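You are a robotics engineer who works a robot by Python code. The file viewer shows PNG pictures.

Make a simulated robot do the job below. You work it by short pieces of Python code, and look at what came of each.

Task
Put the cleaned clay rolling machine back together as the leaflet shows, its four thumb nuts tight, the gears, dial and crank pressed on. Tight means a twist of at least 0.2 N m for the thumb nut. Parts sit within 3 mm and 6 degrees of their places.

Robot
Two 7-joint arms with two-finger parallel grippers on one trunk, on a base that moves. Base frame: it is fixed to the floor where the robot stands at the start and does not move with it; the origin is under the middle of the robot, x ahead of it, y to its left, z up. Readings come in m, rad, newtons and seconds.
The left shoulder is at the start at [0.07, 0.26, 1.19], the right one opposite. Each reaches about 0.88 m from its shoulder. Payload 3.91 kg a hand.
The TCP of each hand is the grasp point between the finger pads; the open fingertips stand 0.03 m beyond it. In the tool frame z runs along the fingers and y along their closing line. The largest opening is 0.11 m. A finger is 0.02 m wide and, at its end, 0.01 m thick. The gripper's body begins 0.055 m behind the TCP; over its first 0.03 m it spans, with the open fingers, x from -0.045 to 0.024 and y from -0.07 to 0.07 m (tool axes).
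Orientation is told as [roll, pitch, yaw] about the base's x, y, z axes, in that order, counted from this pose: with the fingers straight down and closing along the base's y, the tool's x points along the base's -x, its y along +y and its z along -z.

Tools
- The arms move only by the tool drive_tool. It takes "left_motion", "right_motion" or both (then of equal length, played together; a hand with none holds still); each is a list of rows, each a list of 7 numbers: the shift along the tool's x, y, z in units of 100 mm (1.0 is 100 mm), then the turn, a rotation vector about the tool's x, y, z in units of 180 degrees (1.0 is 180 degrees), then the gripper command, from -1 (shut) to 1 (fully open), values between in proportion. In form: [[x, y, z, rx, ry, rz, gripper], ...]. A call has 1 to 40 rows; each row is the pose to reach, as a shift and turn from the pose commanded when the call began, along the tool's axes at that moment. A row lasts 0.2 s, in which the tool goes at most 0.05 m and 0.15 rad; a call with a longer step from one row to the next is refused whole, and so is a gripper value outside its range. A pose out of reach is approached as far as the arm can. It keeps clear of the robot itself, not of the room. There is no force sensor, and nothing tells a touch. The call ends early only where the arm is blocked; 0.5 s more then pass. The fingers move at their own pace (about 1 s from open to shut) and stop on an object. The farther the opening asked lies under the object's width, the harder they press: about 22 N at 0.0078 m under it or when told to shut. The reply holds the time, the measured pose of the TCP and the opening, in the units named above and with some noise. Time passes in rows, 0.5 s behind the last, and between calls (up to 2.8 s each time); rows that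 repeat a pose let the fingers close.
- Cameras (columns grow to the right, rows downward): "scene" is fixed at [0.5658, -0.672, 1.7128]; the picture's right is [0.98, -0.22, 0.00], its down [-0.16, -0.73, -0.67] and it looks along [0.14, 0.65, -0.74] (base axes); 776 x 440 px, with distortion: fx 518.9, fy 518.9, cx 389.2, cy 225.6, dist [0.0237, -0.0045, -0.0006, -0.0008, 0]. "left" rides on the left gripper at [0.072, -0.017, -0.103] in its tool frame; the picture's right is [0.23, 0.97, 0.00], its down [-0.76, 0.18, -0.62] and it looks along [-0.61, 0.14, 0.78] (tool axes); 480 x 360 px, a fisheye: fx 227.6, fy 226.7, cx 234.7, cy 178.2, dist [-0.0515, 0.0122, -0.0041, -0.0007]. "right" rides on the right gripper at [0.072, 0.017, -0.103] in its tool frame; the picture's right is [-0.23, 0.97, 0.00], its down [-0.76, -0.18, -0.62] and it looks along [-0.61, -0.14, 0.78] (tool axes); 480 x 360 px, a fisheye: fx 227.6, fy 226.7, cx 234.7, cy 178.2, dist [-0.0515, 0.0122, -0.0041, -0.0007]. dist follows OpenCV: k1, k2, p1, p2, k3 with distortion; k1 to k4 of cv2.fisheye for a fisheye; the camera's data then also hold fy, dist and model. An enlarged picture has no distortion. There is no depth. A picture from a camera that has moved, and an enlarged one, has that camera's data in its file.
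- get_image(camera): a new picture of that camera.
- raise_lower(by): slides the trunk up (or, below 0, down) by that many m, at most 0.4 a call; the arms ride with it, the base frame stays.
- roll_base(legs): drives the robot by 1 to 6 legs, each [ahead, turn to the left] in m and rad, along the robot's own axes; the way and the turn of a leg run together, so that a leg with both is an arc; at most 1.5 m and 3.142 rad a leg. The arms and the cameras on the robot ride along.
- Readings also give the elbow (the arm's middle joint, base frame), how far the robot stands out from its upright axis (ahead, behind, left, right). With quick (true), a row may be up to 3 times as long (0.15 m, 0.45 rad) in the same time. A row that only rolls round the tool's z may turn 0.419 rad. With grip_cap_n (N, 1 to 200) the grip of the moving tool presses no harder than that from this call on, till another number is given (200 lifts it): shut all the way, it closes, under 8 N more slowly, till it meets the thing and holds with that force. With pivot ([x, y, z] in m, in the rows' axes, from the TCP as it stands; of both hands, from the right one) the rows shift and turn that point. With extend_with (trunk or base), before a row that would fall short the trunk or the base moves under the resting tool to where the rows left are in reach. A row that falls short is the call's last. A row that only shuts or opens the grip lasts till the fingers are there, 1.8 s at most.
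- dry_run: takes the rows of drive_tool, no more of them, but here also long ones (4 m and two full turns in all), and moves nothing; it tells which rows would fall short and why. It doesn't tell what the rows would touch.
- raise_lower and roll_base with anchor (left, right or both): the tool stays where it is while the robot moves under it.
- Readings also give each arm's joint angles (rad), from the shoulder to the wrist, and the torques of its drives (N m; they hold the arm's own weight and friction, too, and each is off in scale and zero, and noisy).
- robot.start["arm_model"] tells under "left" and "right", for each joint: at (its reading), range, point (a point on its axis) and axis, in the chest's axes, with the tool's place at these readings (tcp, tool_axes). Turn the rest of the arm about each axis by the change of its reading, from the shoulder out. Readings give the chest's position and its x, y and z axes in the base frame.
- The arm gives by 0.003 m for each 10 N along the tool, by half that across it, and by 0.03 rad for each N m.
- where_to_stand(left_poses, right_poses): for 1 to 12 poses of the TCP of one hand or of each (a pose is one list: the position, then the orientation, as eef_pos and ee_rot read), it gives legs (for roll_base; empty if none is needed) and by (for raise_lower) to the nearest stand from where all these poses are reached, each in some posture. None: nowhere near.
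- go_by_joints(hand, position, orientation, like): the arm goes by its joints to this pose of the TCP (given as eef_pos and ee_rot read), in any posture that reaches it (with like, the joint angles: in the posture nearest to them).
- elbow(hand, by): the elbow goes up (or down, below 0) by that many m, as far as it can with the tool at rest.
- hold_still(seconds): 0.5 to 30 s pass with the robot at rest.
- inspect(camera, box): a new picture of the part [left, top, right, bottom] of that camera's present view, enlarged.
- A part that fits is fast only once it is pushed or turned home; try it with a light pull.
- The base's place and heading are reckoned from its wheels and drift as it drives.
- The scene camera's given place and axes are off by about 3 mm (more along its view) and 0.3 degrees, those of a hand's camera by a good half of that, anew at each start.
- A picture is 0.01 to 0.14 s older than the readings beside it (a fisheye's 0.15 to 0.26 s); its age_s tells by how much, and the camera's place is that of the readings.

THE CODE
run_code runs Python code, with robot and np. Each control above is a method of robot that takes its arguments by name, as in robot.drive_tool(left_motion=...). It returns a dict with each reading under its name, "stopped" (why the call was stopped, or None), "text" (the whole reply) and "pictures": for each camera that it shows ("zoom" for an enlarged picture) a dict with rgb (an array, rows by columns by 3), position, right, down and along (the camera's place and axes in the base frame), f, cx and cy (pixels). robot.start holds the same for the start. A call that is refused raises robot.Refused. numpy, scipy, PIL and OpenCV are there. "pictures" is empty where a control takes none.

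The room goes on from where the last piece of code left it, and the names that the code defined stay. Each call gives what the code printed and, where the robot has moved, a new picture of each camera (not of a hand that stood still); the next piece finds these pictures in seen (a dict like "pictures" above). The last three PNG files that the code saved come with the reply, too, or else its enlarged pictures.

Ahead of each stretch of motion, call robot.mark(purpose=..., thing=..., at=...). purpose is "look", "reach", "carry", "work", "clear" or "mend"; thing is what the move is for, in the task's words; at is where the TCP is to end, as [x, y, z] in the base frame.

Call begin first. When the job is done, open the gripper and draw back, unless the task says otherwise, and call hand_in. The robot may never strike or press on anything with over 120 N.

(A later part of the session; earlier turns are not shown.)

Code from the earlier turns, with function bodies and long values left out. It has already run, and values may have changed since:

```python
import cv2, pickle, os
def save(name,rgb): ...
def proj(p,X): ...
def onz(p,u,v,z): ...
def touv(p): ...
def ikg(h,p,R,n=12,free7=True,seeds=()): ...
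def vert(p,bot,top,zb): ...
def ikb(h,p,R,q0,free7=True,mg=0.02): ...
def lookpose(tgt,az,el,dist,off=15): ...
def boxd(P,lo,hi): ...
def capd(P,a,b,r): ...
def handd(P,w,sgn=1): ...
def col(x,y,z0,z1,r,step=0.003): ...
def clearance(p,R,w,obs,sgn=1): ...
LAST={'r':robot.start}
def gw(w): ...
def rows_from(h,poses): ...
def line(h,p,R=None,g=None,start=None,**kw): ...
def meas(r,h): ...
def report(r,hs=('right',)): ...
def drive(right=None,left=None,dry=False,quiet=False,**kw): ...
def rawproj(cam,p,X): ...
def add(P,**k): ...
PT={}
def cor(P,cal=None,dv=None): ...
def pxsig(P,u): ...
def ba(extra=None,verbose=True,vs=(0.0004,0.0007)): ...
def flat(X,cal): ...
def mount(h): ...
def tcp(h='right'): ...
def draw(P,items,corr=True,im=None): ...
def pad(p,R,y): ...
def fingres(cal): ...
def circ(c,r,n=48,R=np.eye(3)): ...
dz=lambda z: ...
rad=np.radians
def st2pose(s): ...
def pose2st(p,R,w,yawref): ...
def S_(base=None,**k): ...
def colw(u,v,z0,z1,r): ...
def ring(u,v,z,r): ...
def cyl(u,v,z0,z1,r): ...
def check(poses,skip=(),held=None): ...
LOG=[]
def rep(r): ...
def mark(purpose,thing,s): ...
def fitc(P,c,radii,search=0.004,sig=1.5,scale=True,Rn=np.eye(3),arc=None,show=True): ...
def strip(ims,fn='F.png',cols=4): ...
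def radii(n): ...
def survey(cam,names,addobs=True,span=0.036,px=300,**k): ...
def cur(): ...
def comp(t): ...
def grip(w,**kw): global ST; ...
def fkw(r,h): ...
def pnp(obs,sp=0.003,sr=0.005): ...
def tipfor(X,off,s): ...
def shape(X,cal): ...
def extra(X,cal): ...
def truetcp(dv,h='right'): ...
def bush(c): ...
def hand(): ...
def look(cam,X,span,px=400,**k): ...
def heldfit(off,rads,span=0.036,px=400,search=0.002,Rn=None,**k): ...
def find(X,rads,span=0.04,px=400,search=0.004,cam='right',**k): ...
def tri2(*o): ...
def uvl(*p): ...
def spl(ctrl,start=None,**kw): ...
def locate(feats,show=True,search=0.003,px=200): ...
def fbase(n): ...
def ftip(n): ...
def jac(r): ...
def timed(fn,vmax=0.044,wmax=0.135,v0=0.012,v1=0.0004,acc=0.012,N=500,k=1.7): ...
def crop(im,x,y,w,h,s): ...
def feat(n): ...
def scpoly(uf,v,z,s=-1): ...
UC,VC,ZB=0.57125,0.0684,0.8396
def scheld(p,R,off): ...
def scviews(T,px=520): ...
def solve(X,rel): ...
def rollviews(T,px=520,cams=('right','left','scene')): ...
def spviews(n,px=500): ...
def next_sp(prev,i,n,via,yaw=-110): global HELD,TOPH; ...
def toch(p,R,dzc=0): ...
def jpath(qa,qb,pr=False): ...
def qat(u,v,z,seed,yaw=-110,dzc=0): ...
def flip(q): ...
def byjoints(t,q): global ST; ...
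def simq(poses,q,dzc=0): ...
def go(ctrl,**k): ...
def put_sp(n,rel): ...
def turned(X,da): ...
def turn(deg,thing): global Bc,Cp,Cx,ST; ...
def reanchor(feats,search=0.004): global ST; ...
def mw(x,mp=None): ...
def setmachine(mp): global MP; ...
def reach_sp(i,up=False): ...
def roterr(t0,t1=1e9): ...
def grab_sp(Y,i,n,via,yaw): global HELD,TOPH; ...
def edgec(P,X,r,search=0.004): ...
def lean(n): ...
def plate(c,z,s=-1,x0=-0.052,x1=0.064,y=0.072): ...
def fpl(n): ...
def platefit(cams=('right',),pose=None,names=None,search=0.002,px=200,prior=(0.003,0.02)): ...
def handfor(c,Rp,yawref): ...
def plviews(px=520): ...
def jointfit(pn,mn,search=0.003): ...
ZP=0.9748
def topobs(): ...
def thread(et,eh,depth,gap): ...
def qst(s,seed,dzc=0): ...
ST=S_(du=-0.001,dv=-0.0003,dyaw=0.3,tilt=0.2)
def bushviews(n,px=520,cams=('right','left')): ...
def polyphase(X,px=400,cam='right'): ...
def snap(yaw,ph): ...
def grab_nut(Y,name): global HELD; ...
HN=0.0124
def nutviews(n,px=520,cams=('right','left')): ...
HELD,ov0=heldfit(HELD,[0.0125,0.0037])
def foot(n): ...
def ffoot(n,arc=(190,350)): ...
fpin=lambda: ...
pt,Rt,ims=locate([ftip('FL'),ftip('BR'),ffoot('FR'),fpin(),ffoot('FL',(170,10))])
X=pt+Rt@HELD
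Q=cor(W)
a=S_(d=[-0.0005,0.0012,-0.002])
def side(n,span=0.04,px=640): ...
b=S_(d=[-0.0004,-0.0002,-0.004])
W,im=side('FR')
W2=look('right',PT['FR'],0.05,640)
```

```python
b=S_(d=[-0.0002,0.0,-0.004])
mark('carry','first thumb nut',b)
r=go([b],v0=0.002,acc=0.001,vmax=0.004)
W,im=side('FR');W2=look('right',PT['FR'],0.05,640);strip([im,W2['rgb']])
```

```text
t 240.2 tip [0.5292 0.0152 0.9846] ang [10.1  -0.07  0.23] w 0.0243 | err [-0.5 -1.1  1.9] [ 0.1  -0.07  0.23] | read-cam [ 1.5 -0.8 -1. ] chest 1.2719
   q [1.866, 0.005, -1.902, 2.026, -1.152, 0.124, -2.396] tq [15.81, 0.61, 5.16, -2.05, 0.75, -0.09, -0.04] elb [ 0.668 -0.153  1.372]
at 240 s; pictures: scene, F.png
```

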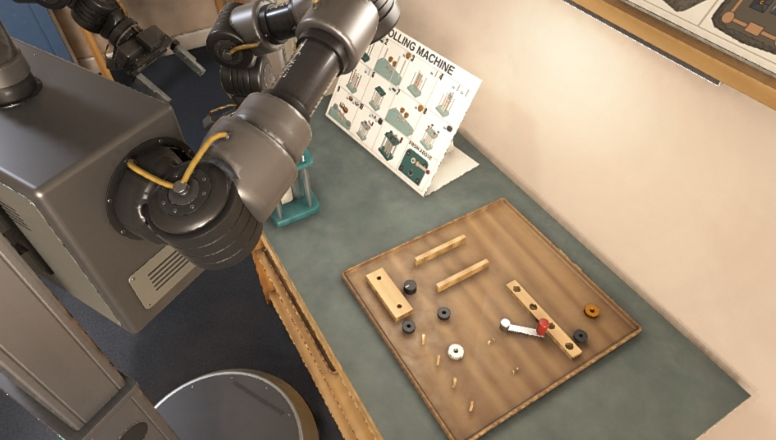

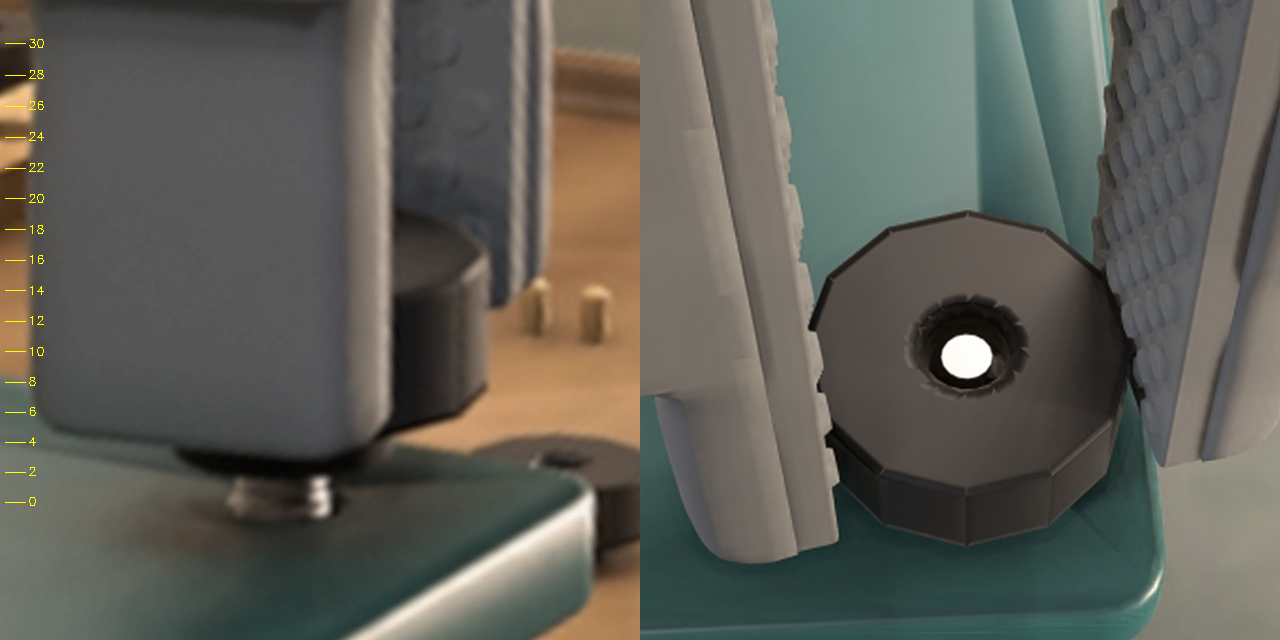

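```python
def turnposes(dy,dzz=0,off=None,wmax=0.40,ramp=0.16,w=None):
    """turn about the nut's axis by dy degrees with eased ends"""
    off=HELD if off is None else off
    p,R=st2pose(ST)[:2];X=p+R@off
    tot=abs(rad(dy));n=1
    while True:
        st=np.minimum(np.minimum(wmax,ramp*np.arange(1,n+1)),ramp*np.arange(n,0,-1)*0.8)
        if st.sum()>=tot: break
        n+=1
    fr=np.cumsum(st)/st.sum();ss=[]
    for f in fr:
        s=tipfor(X+dz(dzz*f),off,S_(dyaw=dy*f))
        if w is not None: s[6]=w
        ss.append(s)
    return ss,[st2pose(s) for s in ss]
ss,ps=turnposes(-150)
check(ps,skip=('FR','sFR','top'))
print(len(ps))
mark('work','first thumb nut',ss[-1])
try: r=go([ss[-1]],poses=ps)
except robot.Refused as e: print('refused',e)
W,im=side('FR');W2=look('right',PT['FR'],0.05,640);strip([im,W2['rgb']])
print([k for k in robot.get_image(camera='right')])
```

```text
clear {}
9
t 242.4 tip [0.532  0.0169 0.9842] ang [-140.14    0.21   -0.18] w 0.0243 | err [ 1.1 -0.4  1.5] [-0.14  0.21 -0.18] | read-cam [-0.   0.1 -2.1] chest 1.2698
   q [1.827, 0.019, -1.857, 2.019, -1.211, 0.11, 0.211] tq [16.43, 1.04, 6.49, -1.2, 1.02, 0.23, -0.02] elb [ 0.672 -0.156  1.358]
['stopped', 'text', 'taken', 'pictures']
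at 242 s; pictures: scene, right, F.png
```

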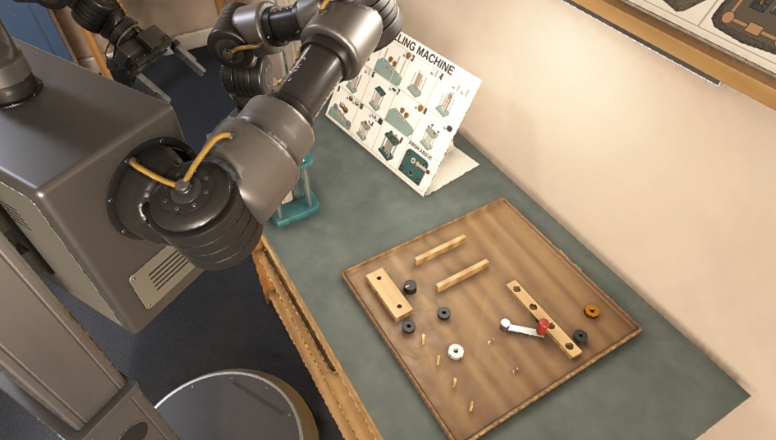

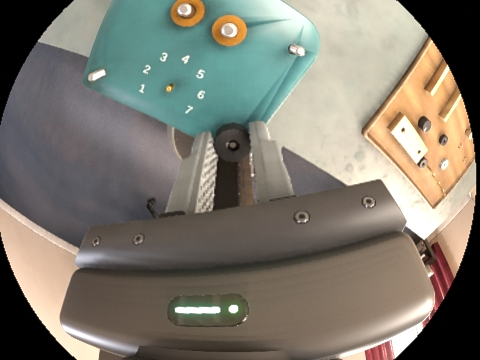

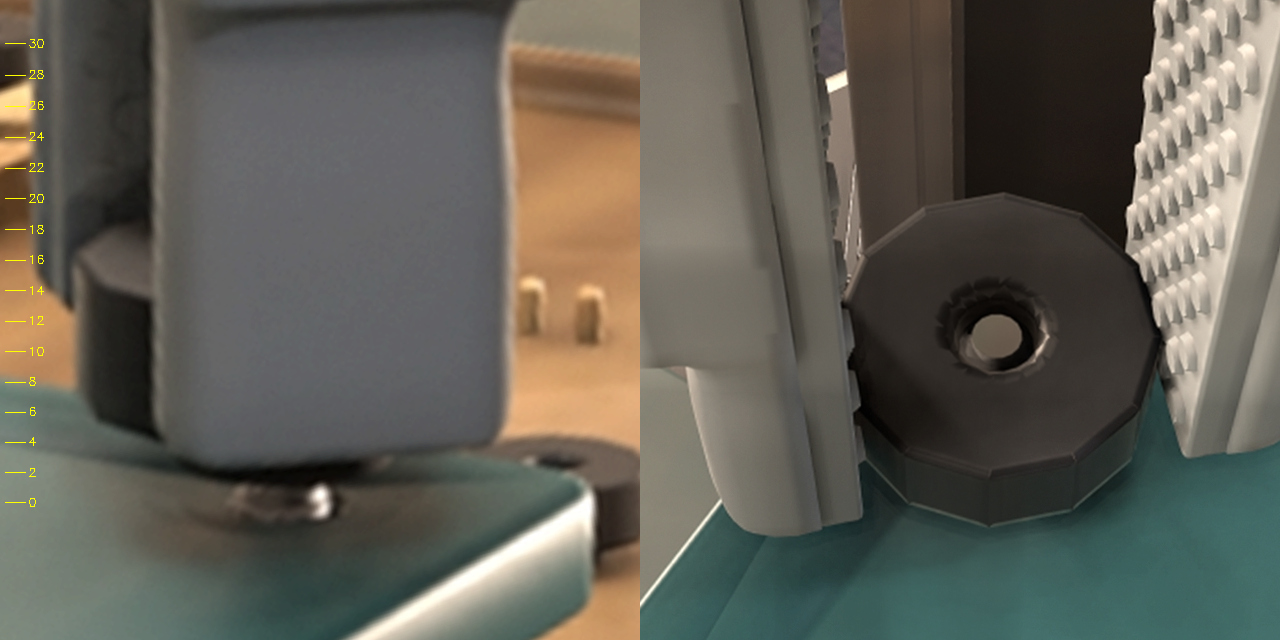

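```python
def nuth(n,show=True):
    """height of the nut's top above the rod's tip, from the hand camera"""
    p,R=hand();X=p+R@HELD
    P=look('right',X,0.032,560);Q=cor(P)
    u,k,ov=fitc(P,X,[0.0125],search=0.002,arc=None,sig=1.5)
    ph,_=0,0
    Xn=onz(Q,*u,X[2])
    u2,k2,ov2=fitc(P,Xn,[0.002],search=0.002,scale=False,sig=1.2)
    Jz=(proj(Q,Xn+dz(1e-3))-proj(Q,Xn));d=u2-proj(Q,Xn);h=-d@Jz/(Jz@Jz)
    ov=np.where((ov2!=P['rgb']).any(2)[...,None],ov2,ov)
    print('nut top over tip mm',round(h,2),'side mm',round(float(d[0])/17.5,2),'scale',round(k,3));return h,ov
h0,ov0=nuth('FR')
ss,ps=turnposes(-150,-0.0003)
mark('work','first thumb nut',ss[-1]);r=go([ss[-1]],poses=ps)
h1,ov1=nuth('FR')
W,im=side('FR',px=560);strip([ov0,ov1,im])
```

```text
nut top over tip mm 1.27 side mm -0.06 scale 0.997
t 244.6 tip [0.531  0.0155 0.9828] ang [-289.91    0.11    0.21] w 0.0243 | err [ 0.6 -0.3  0.4] [0.09 0.11 0.21] | read-cam [ 0.3 -1.5  0.4] chest 1.2749
   q [1.791, 0.024, -1.829, 2.018, -1.251, 0.093, 2.82] tq [17.4, 0.92, 6.18, -2.12, 0.78, -0.14, -0.04] elb [ 0.674 -0.157  1.352]
nut top over tip mm 0.78 side mm -0.0 scale 0.999
at 245 s; pictures: scene, right, F.png
```

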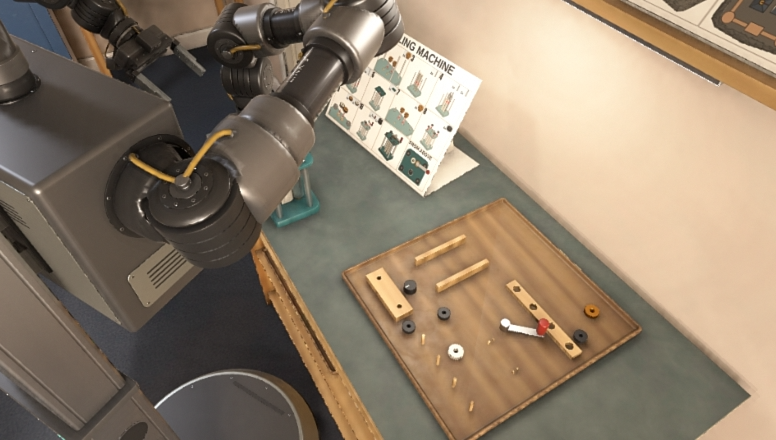

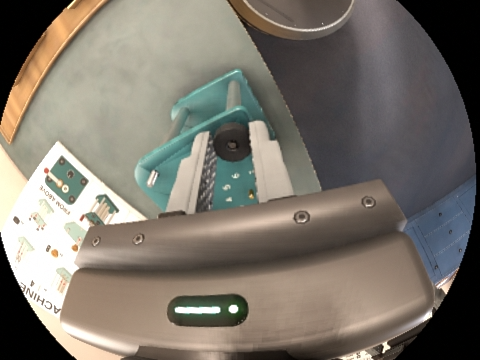

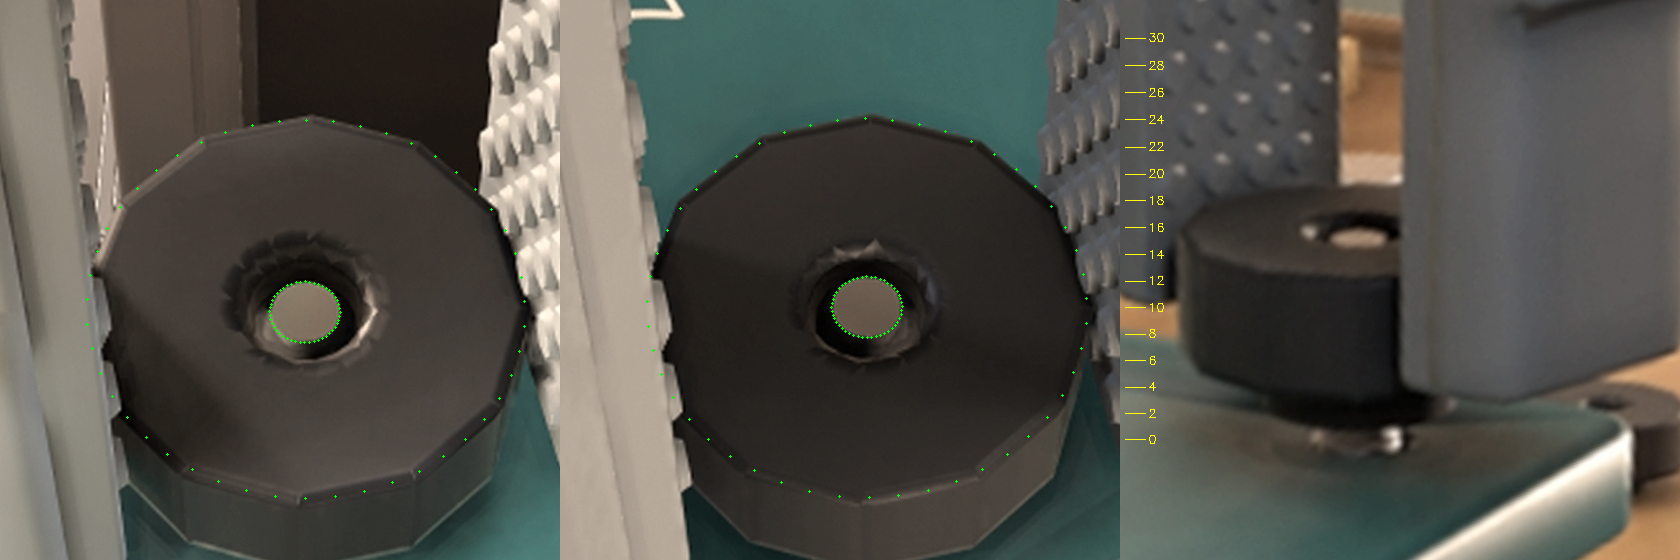

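```python
LEAD=0.00122
def prof(tot,wmax=0.405,up=(0.14,0.28),down=(0.28,0.13,0.035)):
    tot=abs(tot);base=sum(up)+sum(down)
    if tot<=base:
        st=np.array(list(up)+list(down)) if tot>0.35 else np.array([.3,.45,.2,.05]);return np.cumsum(st)/st.sum()
    n=int(np.ceil((tot-base)/wmax));st=np.array(list(up)+[wmax]*n+list(down));return np.cumsum(st)/st.sum()
def turnstates(s0,dy,dzz,off,off1=None,**k):
    p,R=st2pose(s0)[:2];X=p+R@off;off1=off if off1 is None else off1
    return [tipfor(X+dz(dzz*f),off+(off1-off)*f,S_(s0,dyaw=dy*f)) for f in prof(rad(dy),**k)]
def stroke(back,fwd,name,wopen=0.032,dzb=0.0,recentre=True,dry=False,skip=(),dxy=(0,0)):
    global HELD
    s0=S_(w=wopen);off1=np.array([0,0.0002,HELD[2]]) if recentre else HELD
    A=turnstates(s0,back,dzb,HELD,off1)
    fr=prof(rad(back));A=[S_(a,d=[dxy[0]*f,dxy[1]*f,0]) for a,f in zip(A,fr)]
    s1=S_(A[-1],w=0)
    B=turnstates(s1,-fwd,-LEAD*fwd/360,off1) if fwd else []
    ss=[s0]+A+[s1]+B;ps=[st2pose(s) for s in ss]
    if dry:
        check(ps[:len(A)+1],skip=skip);print(len(ps));return drive(right=ps,dry=True)
    mark('work',name,ss[-1]);r=go([ss[-1]],poses=ps);HELD=off1;return r
stroke(330,330,'first thumb nut',dry=True,skip=('FR','sFR'))
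```

```text
clear {'scR': (23.1, 'tip'), 'top': (7.6, 'tip'), 'dpin': (24.3, 'tip')}
38
dry 38 every row is in reach
at 245 s; pictures: scene
```

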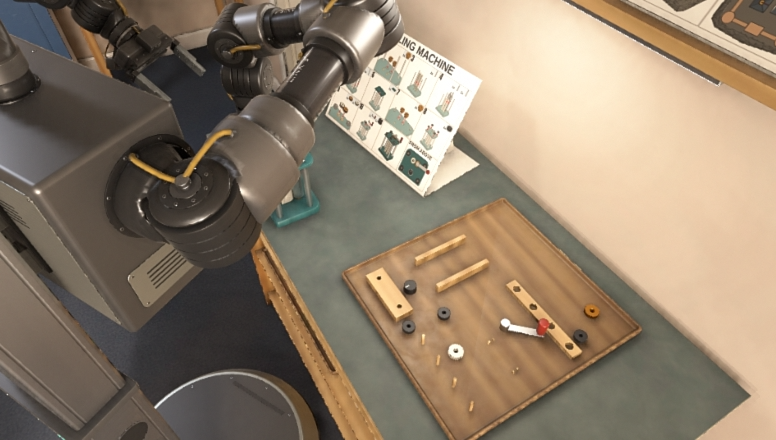

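```python
r=stroke(330,330,'first thumb nut')
HELD,ovh=heldfit(HELD,[0.0125],search=0.002)
h1,ov1=nuth('FR')
W,im=side('FR',px=560);strip([ov1,im])
```

```text
t 253.9 tip [0.5314 0.0156 0.9805] ang [-290.28    0.23    0.23] w 0.0243 | err [ 0.7 -1.  -0.8] [-0.28  0.23  0.23] | read-cam [-0.3  0.4 -0.7] chest 1.2752
   q [1.799, 0.017, -1.85, 2.016, -1.23, 0.093, 2.829] tq [18.52, 0.99, 6.39, -1.41, -0.01, 0.3, -0.03] elb [ 0.674 -0.155  1.35 ]
held [-1.32 -0.32 22.  ] was [ 0.   0.2 22. ] scale 1.01
nut top over tip mm -0.2 side mm -0.07 scale 1.016
at 254 s; pictures: scene, right, F.png
```

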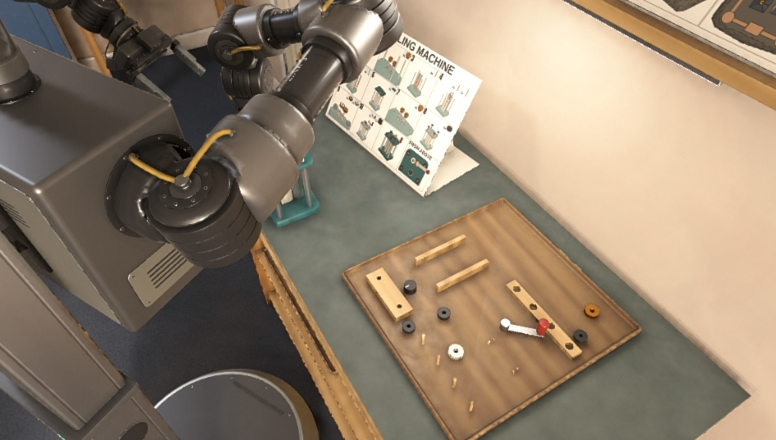

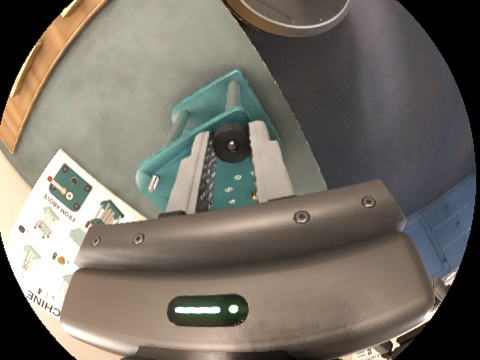

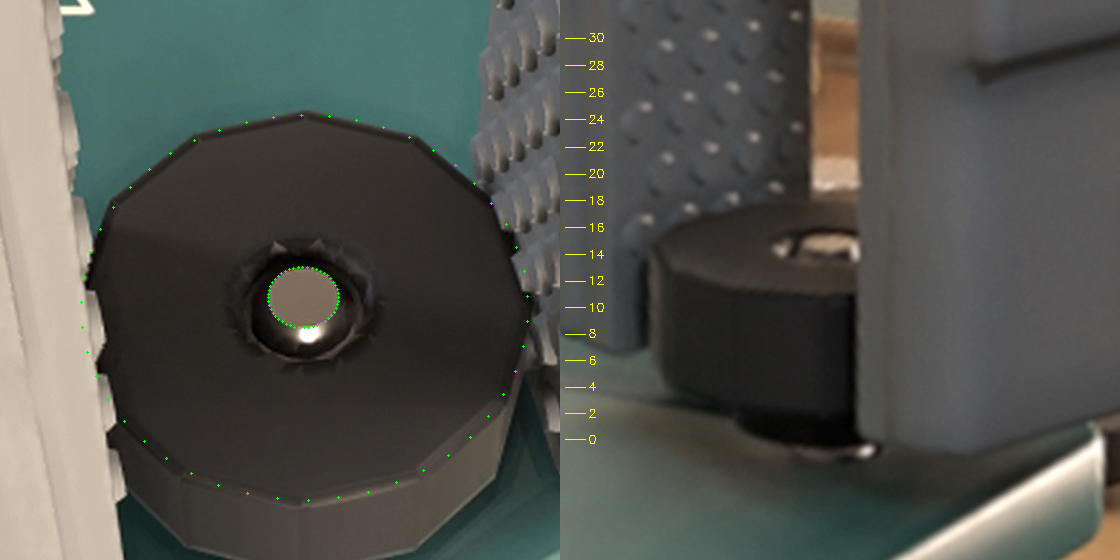

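```python
HELD=np.array([-0.0002,0.0001,0.0203]);LEAD=0.00105
r=stroke(330,330,'first thumb nut',dzb=0.0007)
HELD=np.array([0,0.0002,0.021])
_,ovh=heldfit(HELD,[0.0125],search=0.002)
h1,ov1=nuth('FR')
W,im=side('FR',px=560);strip([ov1,im])
```

```text
t 262.9 tip [0.5306 0.0158 0.9801] ang [-289.97    0.25    0.02] w 0.0243 | err [-0.2 -0.9 -0.9] [0.03 0.25 0.02] | read-cam [0.2 0.9 0.5] chest 1.2746
   q [1.803, 0.019, -1.854, 2.012, -1.222, 0.096, 2.82] tq [18.93, 1.83, 6.78, -2.32, 0.17, -0.13, 0.0] elb [ 0.676 -0.155  1.352]
held [ 0.76  0.08 21.  ] was [ 0.   0.2 21. ] scale 0.999
nut top over tip mm -1.1 side mm -0.02 scale 1.003
at 263 s; pictures: scene, F.png
```

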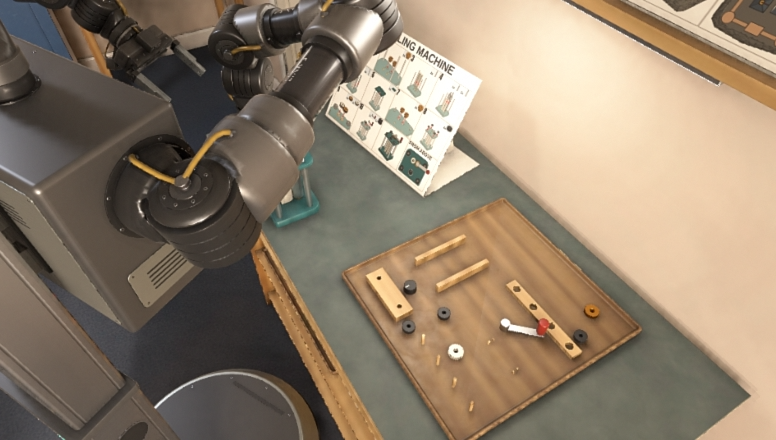

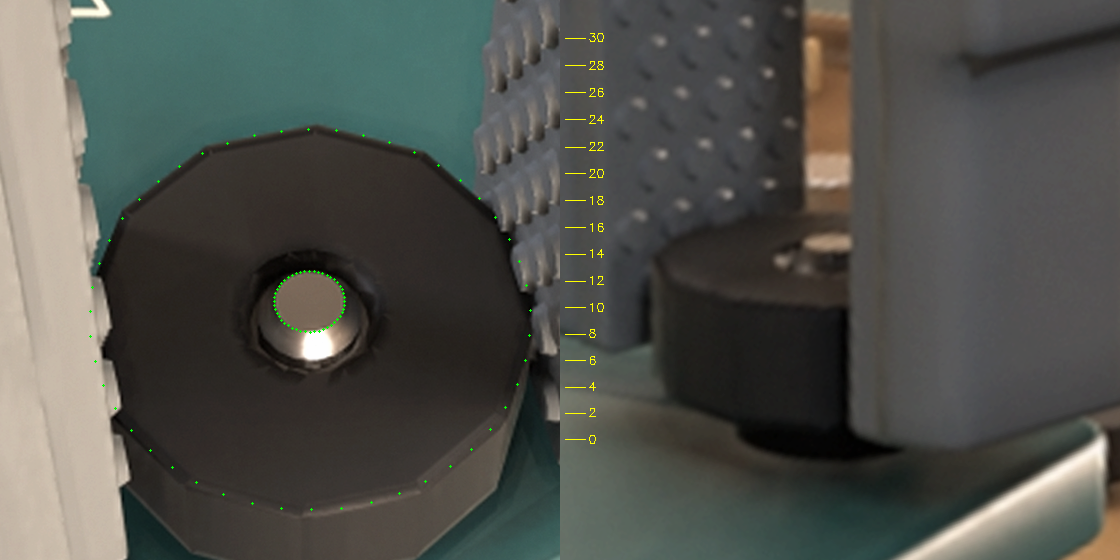

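```python
Wa=look('left',PT['FR']+dz(-0.008),0.03,780);Wb=look('left',PT['FL']+dz(-0.008),0.03,780)
def gam(im,g=0.6): return (255*(im/255.)**g).astype(np.uint8)
ua,_,oa=fitc(Wa,PT['FR'],[0.002],search=0.003,scale=False,arc=(60,300));Ta=onz(cor(Wa),*ua,PT['FR'][2])
ub,_,ob=fitc(Wb,PT['FL'],[0.002,(0.003,-0.001)],search=0.003,scale=False)
print(ua,ub,proj(cor(Wa),PT['FR']),proj(cor(Wb),PT['FL']))
def rel(W,X,u,items,g=0.6):
    Q=cor(W);d=u-proj(Q,X);im=gam(W['rgb'])
    for pts,c in items:
        q=proj(Q,pts)+d
        for a in q[::2]: cv2.circle(im,(int(round(a[0])),int(round(a[1]))),1,c,-1)
    return im
ia=rel(Wa,PT['FR'],ua,[(circ(PT['FR'],.002),(255,0,0)),(circ(PT['FR']-dz(.0011),.0125,96),(0,255,0)),(circ(foot('FR'),.0067,96),(255,255,0))])
ib=rel(Wb,PT['FL'],ub,[(circ(PT['FL'],.002),(255,0,0)),(circ(foot('FL'),.0039,64),(255,255,0))])
strip([ia,ib])
```

```text
[374.6795 170.6167] [349.8552 167.9272] [352.746  154.6394] [366.2859 154.5675]
at 263 s; pictures: F.png
```

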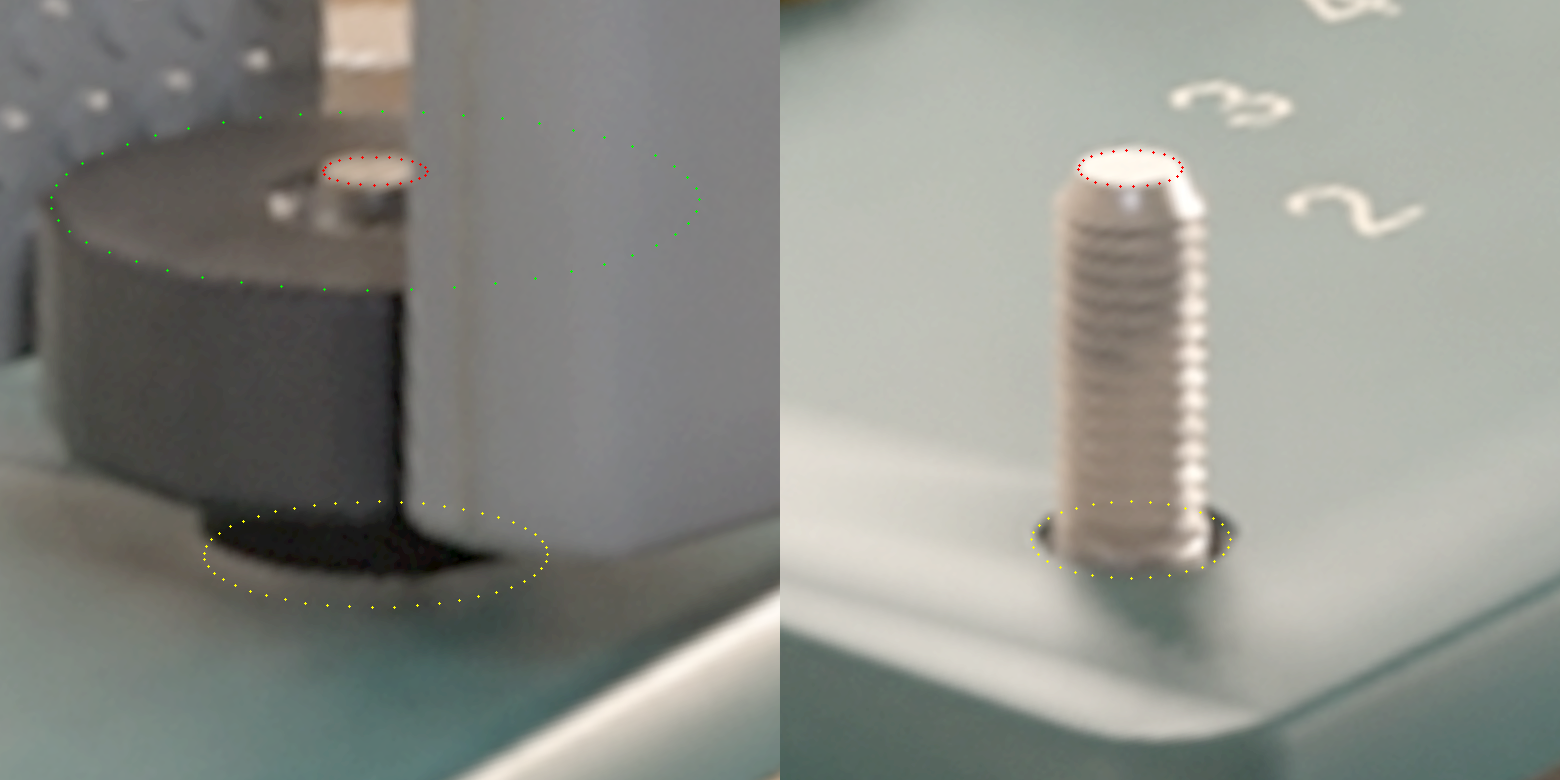

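```python
LEAD=0.001;HELD=np.array([0.0002,0.0001,0.021])
r=stroke(330,230,'first thumb nut',dzb=0.0004)
TQ=[]
def tq(r): return r['right_joint torques'][6]+0.035
def nudge(a,name,off=None):
    global ST
    off=HELD if off is None else off
    p,R=st2pose(ST)[:2];X=p+R@off;n=max(1,int(np.ceil(a/12)))
    ss=[tipfor(X-dz(LEAD*a/360*k/n),off,S_(dyaw=-a*k/n)) for k in range(1,n+1)]
    mark('work',name,ss[-1]);r=drive(right=[st2pose(s) for s in ss],quiet=True);ST=ss[-1]
    print('yaw',round(ST[3],1),'twist',round(tq(r),3),'J7',r['right_joint angles'][6],'w',r['right_gripper_width'],'t',r['time'],r['stopped'] or '');return r
print('twist',tq(r))
while tq(r)<0.09 and ST[3]>-284: r=nudge(12,'first thumb nut')
h1,ov1=nuth('FR')
W,im=side('FR',px=560);strip([ov1,im])
```

```text
t 271.1 tip [0.5314 0.0166 0.9782] ang [-190.08   -0.08   -0.06] w 0.0243 | err [ 0.7 -0.1 -2.6] [-0.08 -0.08 -0.06] | read-cam [ 0.3 -1.4  0.9] chest 1.2751
   q [1.885, -0.009, -1.965, 2.025, -1.079, 0.119, 1.1] tq [19.7, 2.28, 6.53, -2.24, 0.23, -0.15, -0.01] elb [ 0.666 -0.152  1.384]
twist 0.025
yaw -202.0 twist 0.005 J7 1.302 w 0.0243 t 271.6 
yaw -214.0 twist -0.025 J7 1.513 w 0.0243 t 272.3 
yaw -226.0 twist -0.015 J7 1.721 w 0.0243 t 272.9 
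yaw -238.0 twist 0.025 J7 1.927 w 0.0243 t 273.5 
yaw -250.0 twist 0.015 J7 2.136 w 0.0243 t 274.3 
yaw -262.0 twist 0.015 J7 2.34 w 0.0243 t 275.0 
yaw -274.0 twist 0.015 J7 2.548 w 0.0243 t 275.5 
yaw -286.0 twist -0.005 J7 2.751 w 0.0243 t 276.1 
nut top over tip mm -2.02 side mm -0.04 scale 1.004
at 276 s; pictures: scene, right, F.png
```

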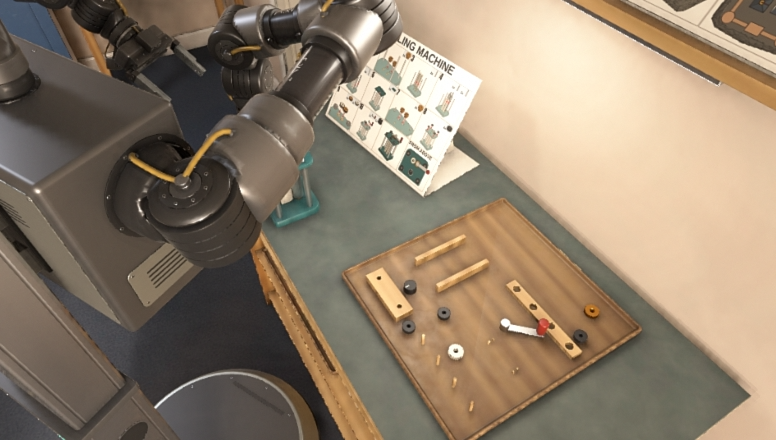

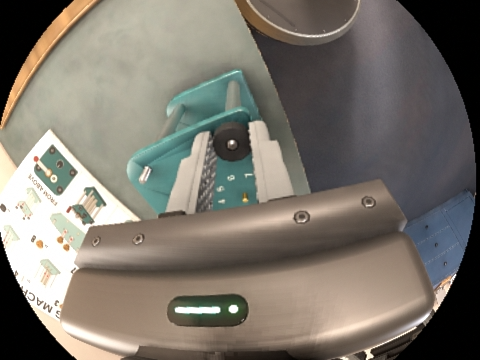

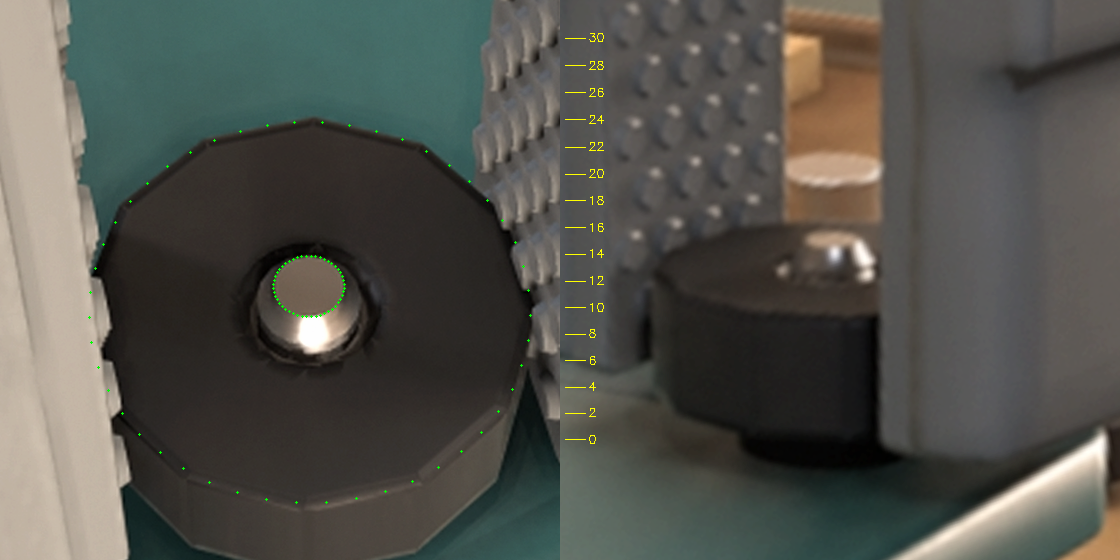

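```python
TOT=1286
r=stroke(240,15,'first thumb nut',dzb=0.0005);TOT+=15
print('twist',tq(r))
while tq(r)<0.08 and ST[3]>-275: r=nudge(15,'first thumb nut');TOT+=15
print(TOT)
h1,ov1=nuth('FR')
W,im=side('FR',px=560);strip([ov1,im])
```

```text
t 281.5 tip [0.5304 0.0167 0.9807] ang [-61.2   -0.14  -0.09] w 0.0243 | err [-0.1  0.2 -0.3] [-0.2  -0.14 -0.09] | read-cam [ 0.2  0.6 -1.4] chest 1.2757
   q [1.988, -0.061, -2.098, 2.033, -0.908, 0.148, -1.121] tq [18.38, 3.71, 5.8, -2.81, 0.1, -0.06, -0.04] elb [ 0.642 -0.14   1.417]
twist -0.0049999999999999975
yaw -76.0 twist 0.005 J7 -0.864 w 0.0243 t 282.3 
yaw -91.0 twist -0.035 J7 -0.606 w 0.0243 t 283.1 
yaw -106.0 twist 0.045 J7 -0.354 w 0.0243 t 283.8 
yaw -121.0 twist 0.035 J7 -0.091 w 0.0243 t 284.6 
yaw -136.0 twist 0.075 J7 0.166 w 0.0243 t 285.4 
yaw -151.0 twist 0.055 J7 0.421 w 0.0243 t 286.3 
yaw -166.0 twist 0.055 J7 0.684 w 0.0243 t 287.1 
yaw -181.0 twist 0.075 J7 0.939 w 0.0243 t 287.9 
yaw -196.0 twist 0.095 J7 1.197 w 0.0243 t 288.7 
1436
nut top over tip mm -2.41 side mm -0.06 scale 1.0
at 289 s; pictures: scene, right, F.png
```

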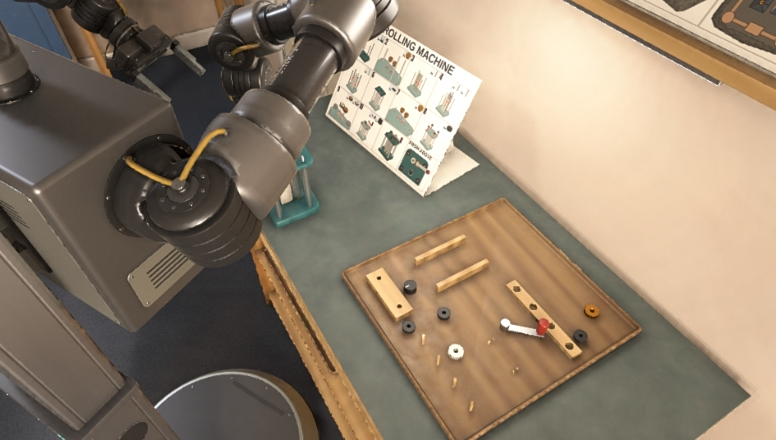

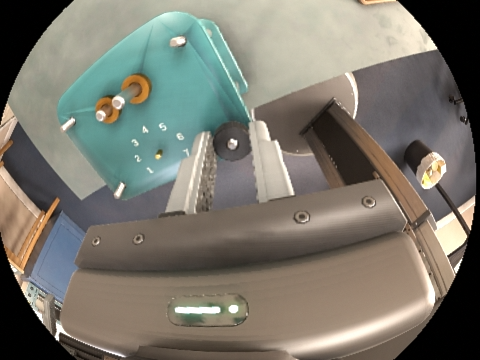

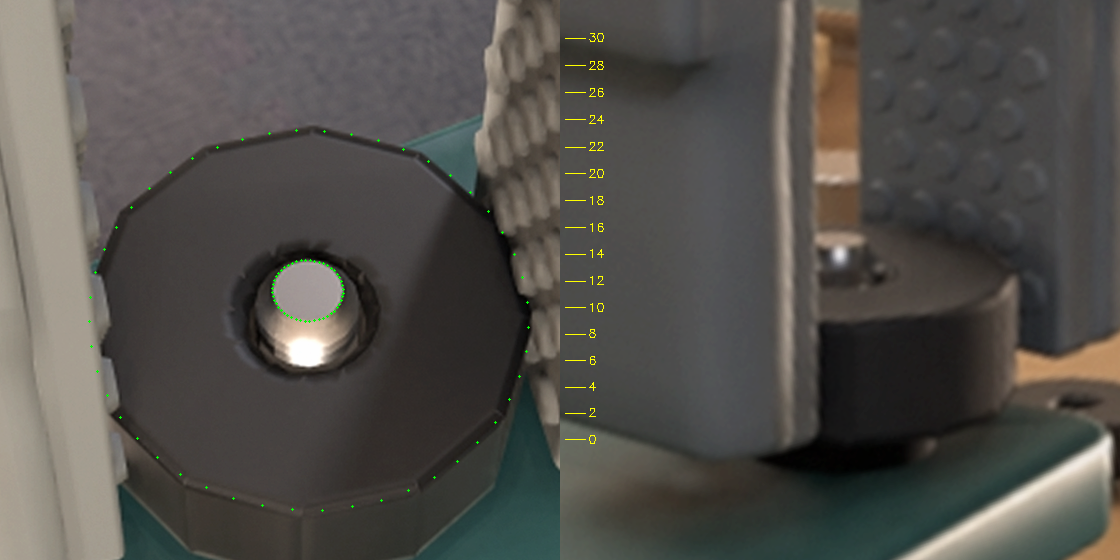

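```python
while tq(r)<0.29 and ST[3]>-280: r=nudge(min(20,ST[3]+286),'first thumb nut');TOT=1436-196-ST[3]
print(TOT)
h1,ov1=nuth('FR')
W,im=side('FR',px=560);strip([ov1,im])
```

```text
yaw -216.0 twist 0.125 J7 1.541 w 0.0243 t 289.5 
yaw -236.0 twist 0.115 J7 1.881 w 0.0243 t 290.4 
yaw -256.0 twist 0.195 J7 2.224 w 0.0243 t 291.1 
yaw -276.0 twist 0.155 J7 2.578 w 0.0243 t 292.1 
yaw -286.0 twist 0.205 J7 2.749 w 0.0243 t 292.8 
1526.0
nut top over tip mm -2.41 side mm -0.03 scale 0.998
at 293 s; pictures: scene, right, F.png
```

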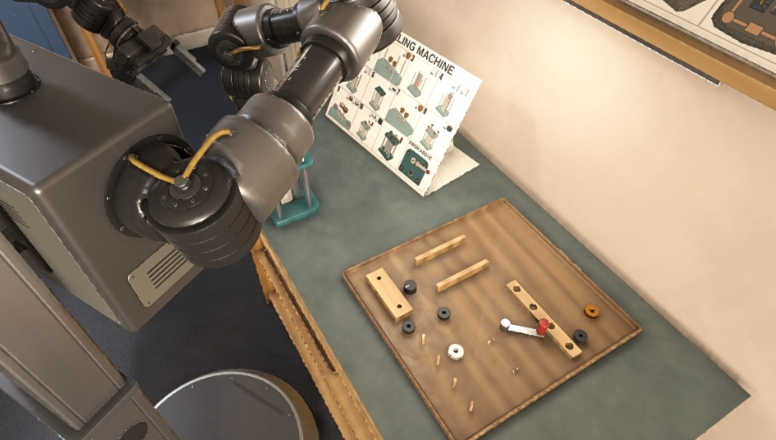

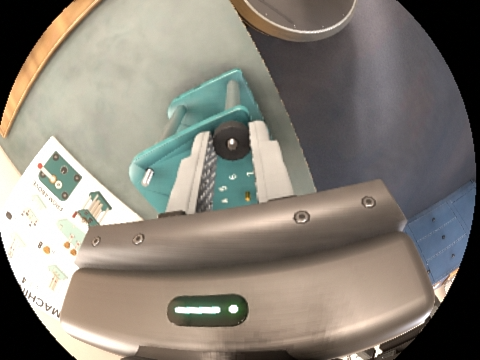

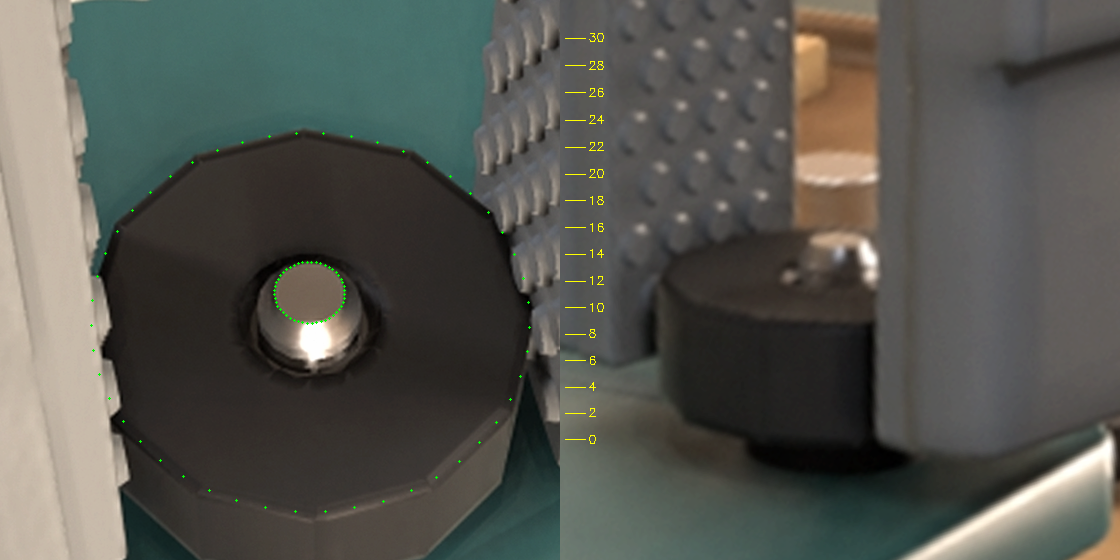

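```python
r=stroke(183,60,'first thumb nut',dzb=0.0);TOT+=60;y0=ST[3]
print('twist',tq(r))
for k in range(3):
    r=nudge(20,'first thumb nut');TOT+=20
    if tq(r)>0.33: break
print(TOT)
h1,ov1=nuth('FR')
pt,Rt,ims=locate([ftip('FL'),ftip('BR'),ftip('BL'),fpin()])
W,im=side('FR',px=560);strip([ov1,im]);strip(ims,'G.png')
```

```text
t 298.4 tip [0.5315 0.0168 0.9793] ang [-162.88   -0.21   -0.17] w 0.0248 | err [ 0.8  0.  -0.9] [ 0.12 -0.21 -0.17] | read-cam [-0.1 -1.  -0.9] chest 1.2741
   q [1.899, -0.017, -1.984, 2.021, -1.056, 0.126, 0.625] tq [21.63, 3.32, 7.37, -2.49, 0.06, -0.02, 0.1] elb [ 0.661 -0.15   1.383]
twist 0.135
yaw -183.0 twist 0.235 J7 0.967 w 0.0247 t 299.2 
yaw -203.0 twist 0.095 J7 1.314 w 0.0248 t 300.1 
yaw -223.0 twist 0.205 J7 1.656 w 0.0246 t 300.9 
1646.0
nut top over tip mm -2.63 side mm -0.12 scale 0.993
true-cmd at tip [ 0.04 -1.84  5.17] rot [-41.8 -32.5   3.7] res [35.5 11.8 22.6 23.6]
at 301 s; pictures: scene, right, F.png, G.png
```

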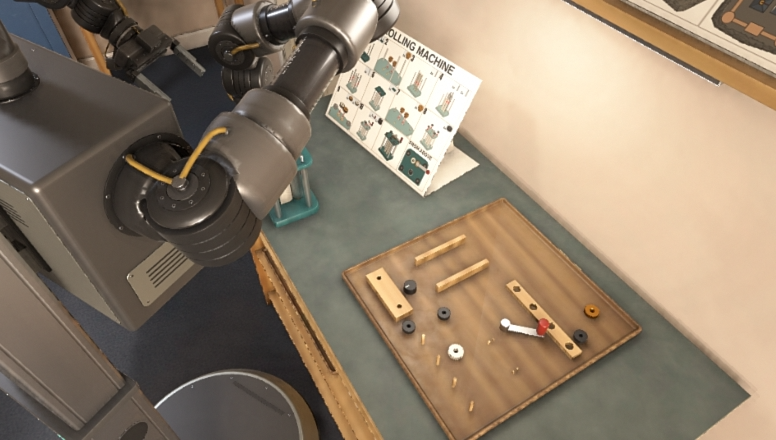

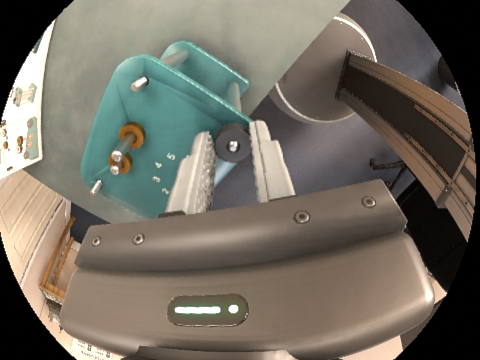

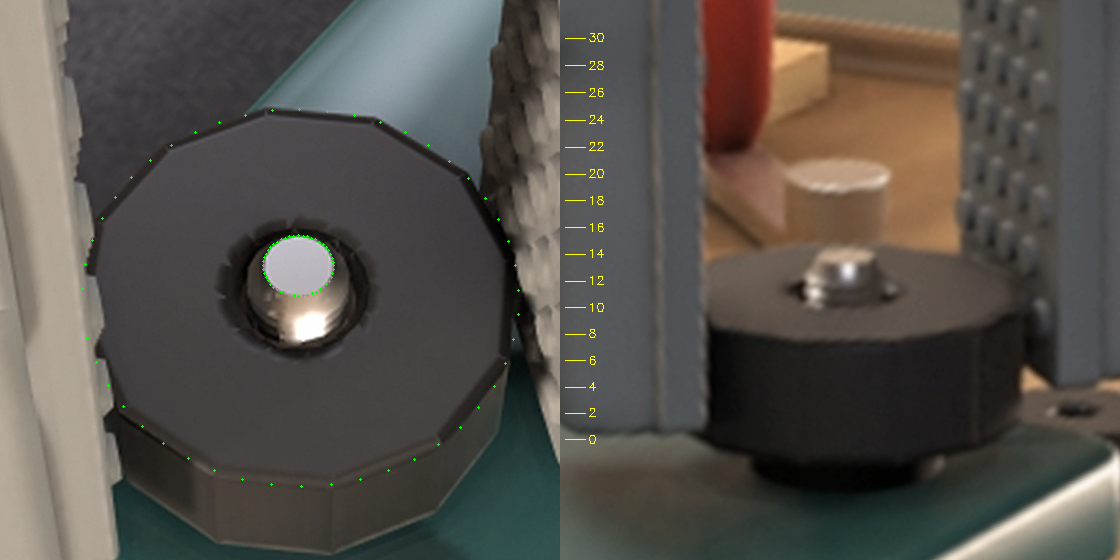

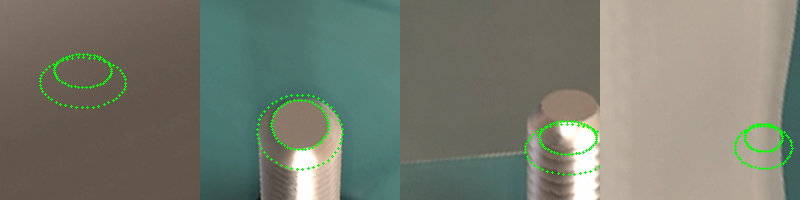

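```python
import linecache,re
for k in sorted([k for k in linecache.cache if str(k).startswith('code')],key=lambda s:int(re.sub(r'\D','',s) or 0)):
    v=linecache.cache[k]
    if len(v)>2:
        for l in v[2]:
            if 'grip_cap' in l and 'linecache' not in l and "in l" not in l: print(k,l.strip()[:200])
print(LAST['r']['text'])
W=look('left',mw((0,0,0.08)),0.28,900)
its=[(circ(PT[n],.003),(255,0,0)) for n in('FL','FR','BL','BR','sL','sR')]
save('F.png',draw(W,its))
```

```text
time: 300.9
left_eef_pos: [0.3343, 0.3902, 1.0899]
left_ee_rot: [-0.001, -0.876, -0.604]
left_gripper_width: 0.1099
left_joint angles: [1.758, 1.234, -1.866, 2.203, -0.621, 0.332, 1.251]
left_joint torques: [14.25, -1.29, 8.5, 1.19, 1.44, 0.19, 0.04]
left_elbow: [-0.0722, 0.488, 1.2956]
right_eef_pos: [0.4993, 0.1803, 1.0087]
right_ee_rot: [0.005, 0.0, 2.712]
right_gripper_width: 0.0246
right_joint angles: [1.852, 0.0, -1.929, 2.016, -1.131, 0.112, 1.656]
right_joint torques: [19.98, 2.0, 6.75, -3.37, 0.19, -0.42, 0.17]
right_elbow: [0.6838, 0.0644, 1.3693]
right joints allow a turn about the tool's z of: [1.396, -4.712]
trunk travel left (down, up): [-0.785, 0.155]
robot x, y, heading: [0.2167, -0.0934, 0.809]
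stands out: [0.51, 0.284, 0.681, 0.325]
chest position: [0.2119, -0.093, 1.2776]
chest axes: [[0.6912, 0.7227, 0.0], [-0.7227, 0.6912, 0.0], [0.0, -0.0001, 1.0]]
at 301 s; pictures: F.png
```

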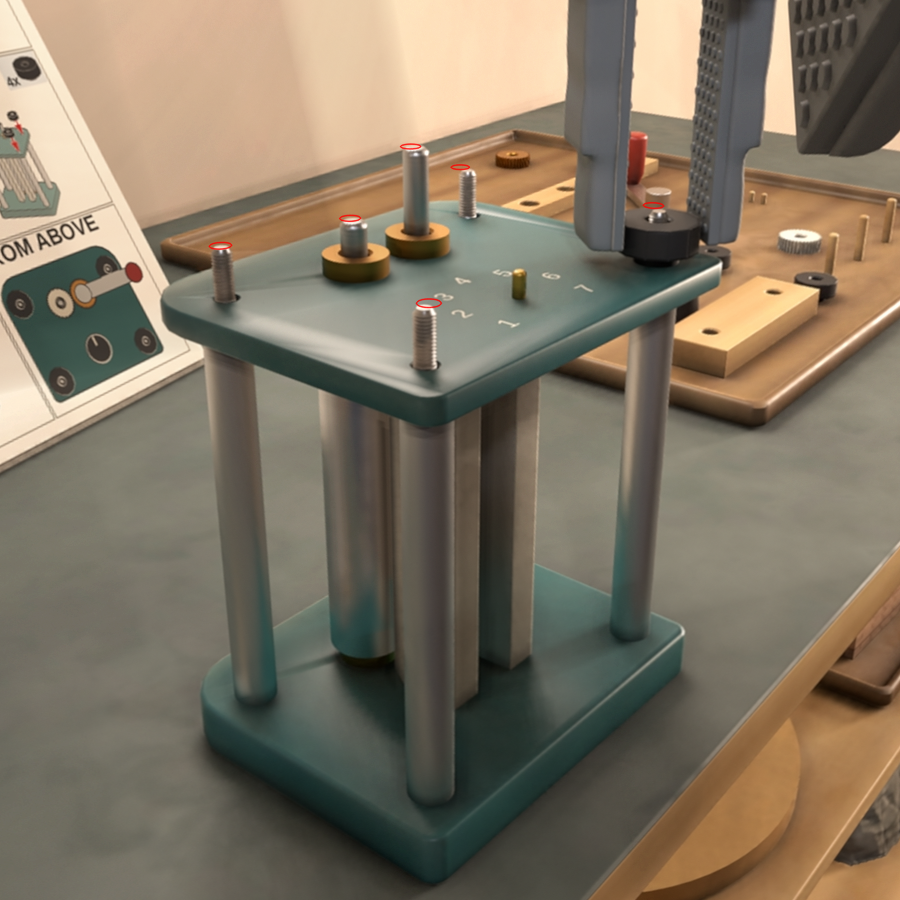

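```python
ks=[k for k in linecache.cache if 'code' in str(k)];print(len(ks),ks[:5],ks[-3:])
n=0
for i in range(0,150):
    ls=linecache.getlines(f'code{i}');n+=len(ls)
    for l in ls:
        if 'cap' in l and 'capd' not in l and 'linecache' not in l: print(i,l.strip()[:220])
print(n)
print([ (round(r_[0]['time'],1),r_[0]['right_gripper_width']) for r_ in LOG if 0.004<r_[0]['right_gripper_width']<0.028][::3])
print(robot.start['text'][:3000])
```

```text
146 ['code0', 'code1', 'code2', 'code3', 'code4'] ['code143', 'code144', 'code145']
1950
[(17.1, 0.019), (24.1, 0.019), (38.2, 0.0185), (41.3, 0.0256), (58.4, 0.0114), (68.7, 0.0115), (77.2, 0.0173), (83.0, 0.0076), (89.7, 0.018), (95.0, 0.0074), (100.8, 0.0124), (113.6, 0.0129), (125.6, 0.0131), (131.9, 0.0131), (141.1, 0.0219), (151.5, 0.0131), (158.6, 0.0207), (171.8, 0.0126), (201.7, 0.0187), (206.2, 0.0275), (217.5, 0.0183), (224.7, 0.0263), (238.7, 0.0243), (242.4, 0.0243), (262.9, 0.0243), (298.4, 0.0248)]
time: 0.0
left_eef_pos: [0.6037, 0.207, 1.0948]
left_ee_rot: [0.0, 0.0, 0.0]
left_gripper_width: 0.1099
left_joint angles: [2.075, 0.293, -1.997, 1.286, -1.459, 0.536, 2.489]
left_joint torques: [23.93, 0.1, 5.91, -2.72, 0.05, -0.2, -0.04]
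left_elbow: [0.3991, 0.3428, 1.3561]
right_eef_pos: [0.3444, -0.1759, 1.1224]
right_ee_rot: [0.0, 0.0, 0.0]
right_gripper_width: 0.1099
right_joint angles: [2.126, 0.525, -1.403, 2.436, -1.459, 0.646, -2.721]
right_joint torques: [15.1, -1.16, 4.82, -4.61, 0.15, 0.08, -0.04]
right_elbow: [0.3557, -0.42, 1.3763]
trunk travel left (down, up): [-0.7, 0.24]
robot x, y, heading: [-0.0011, -0.0017, -0.003]
stands out: [0.657, 0.284, 0.424, 0.493]
chest position: [-0.0, 0.0002, 1.1893]
chest axes: [[1.0, 0.0, -0.0002], [0.0, 1.0, 0.0], [0.0002, 0.0, 1.0]]
at 301 s; pictures: none, as the robot has not moved
```

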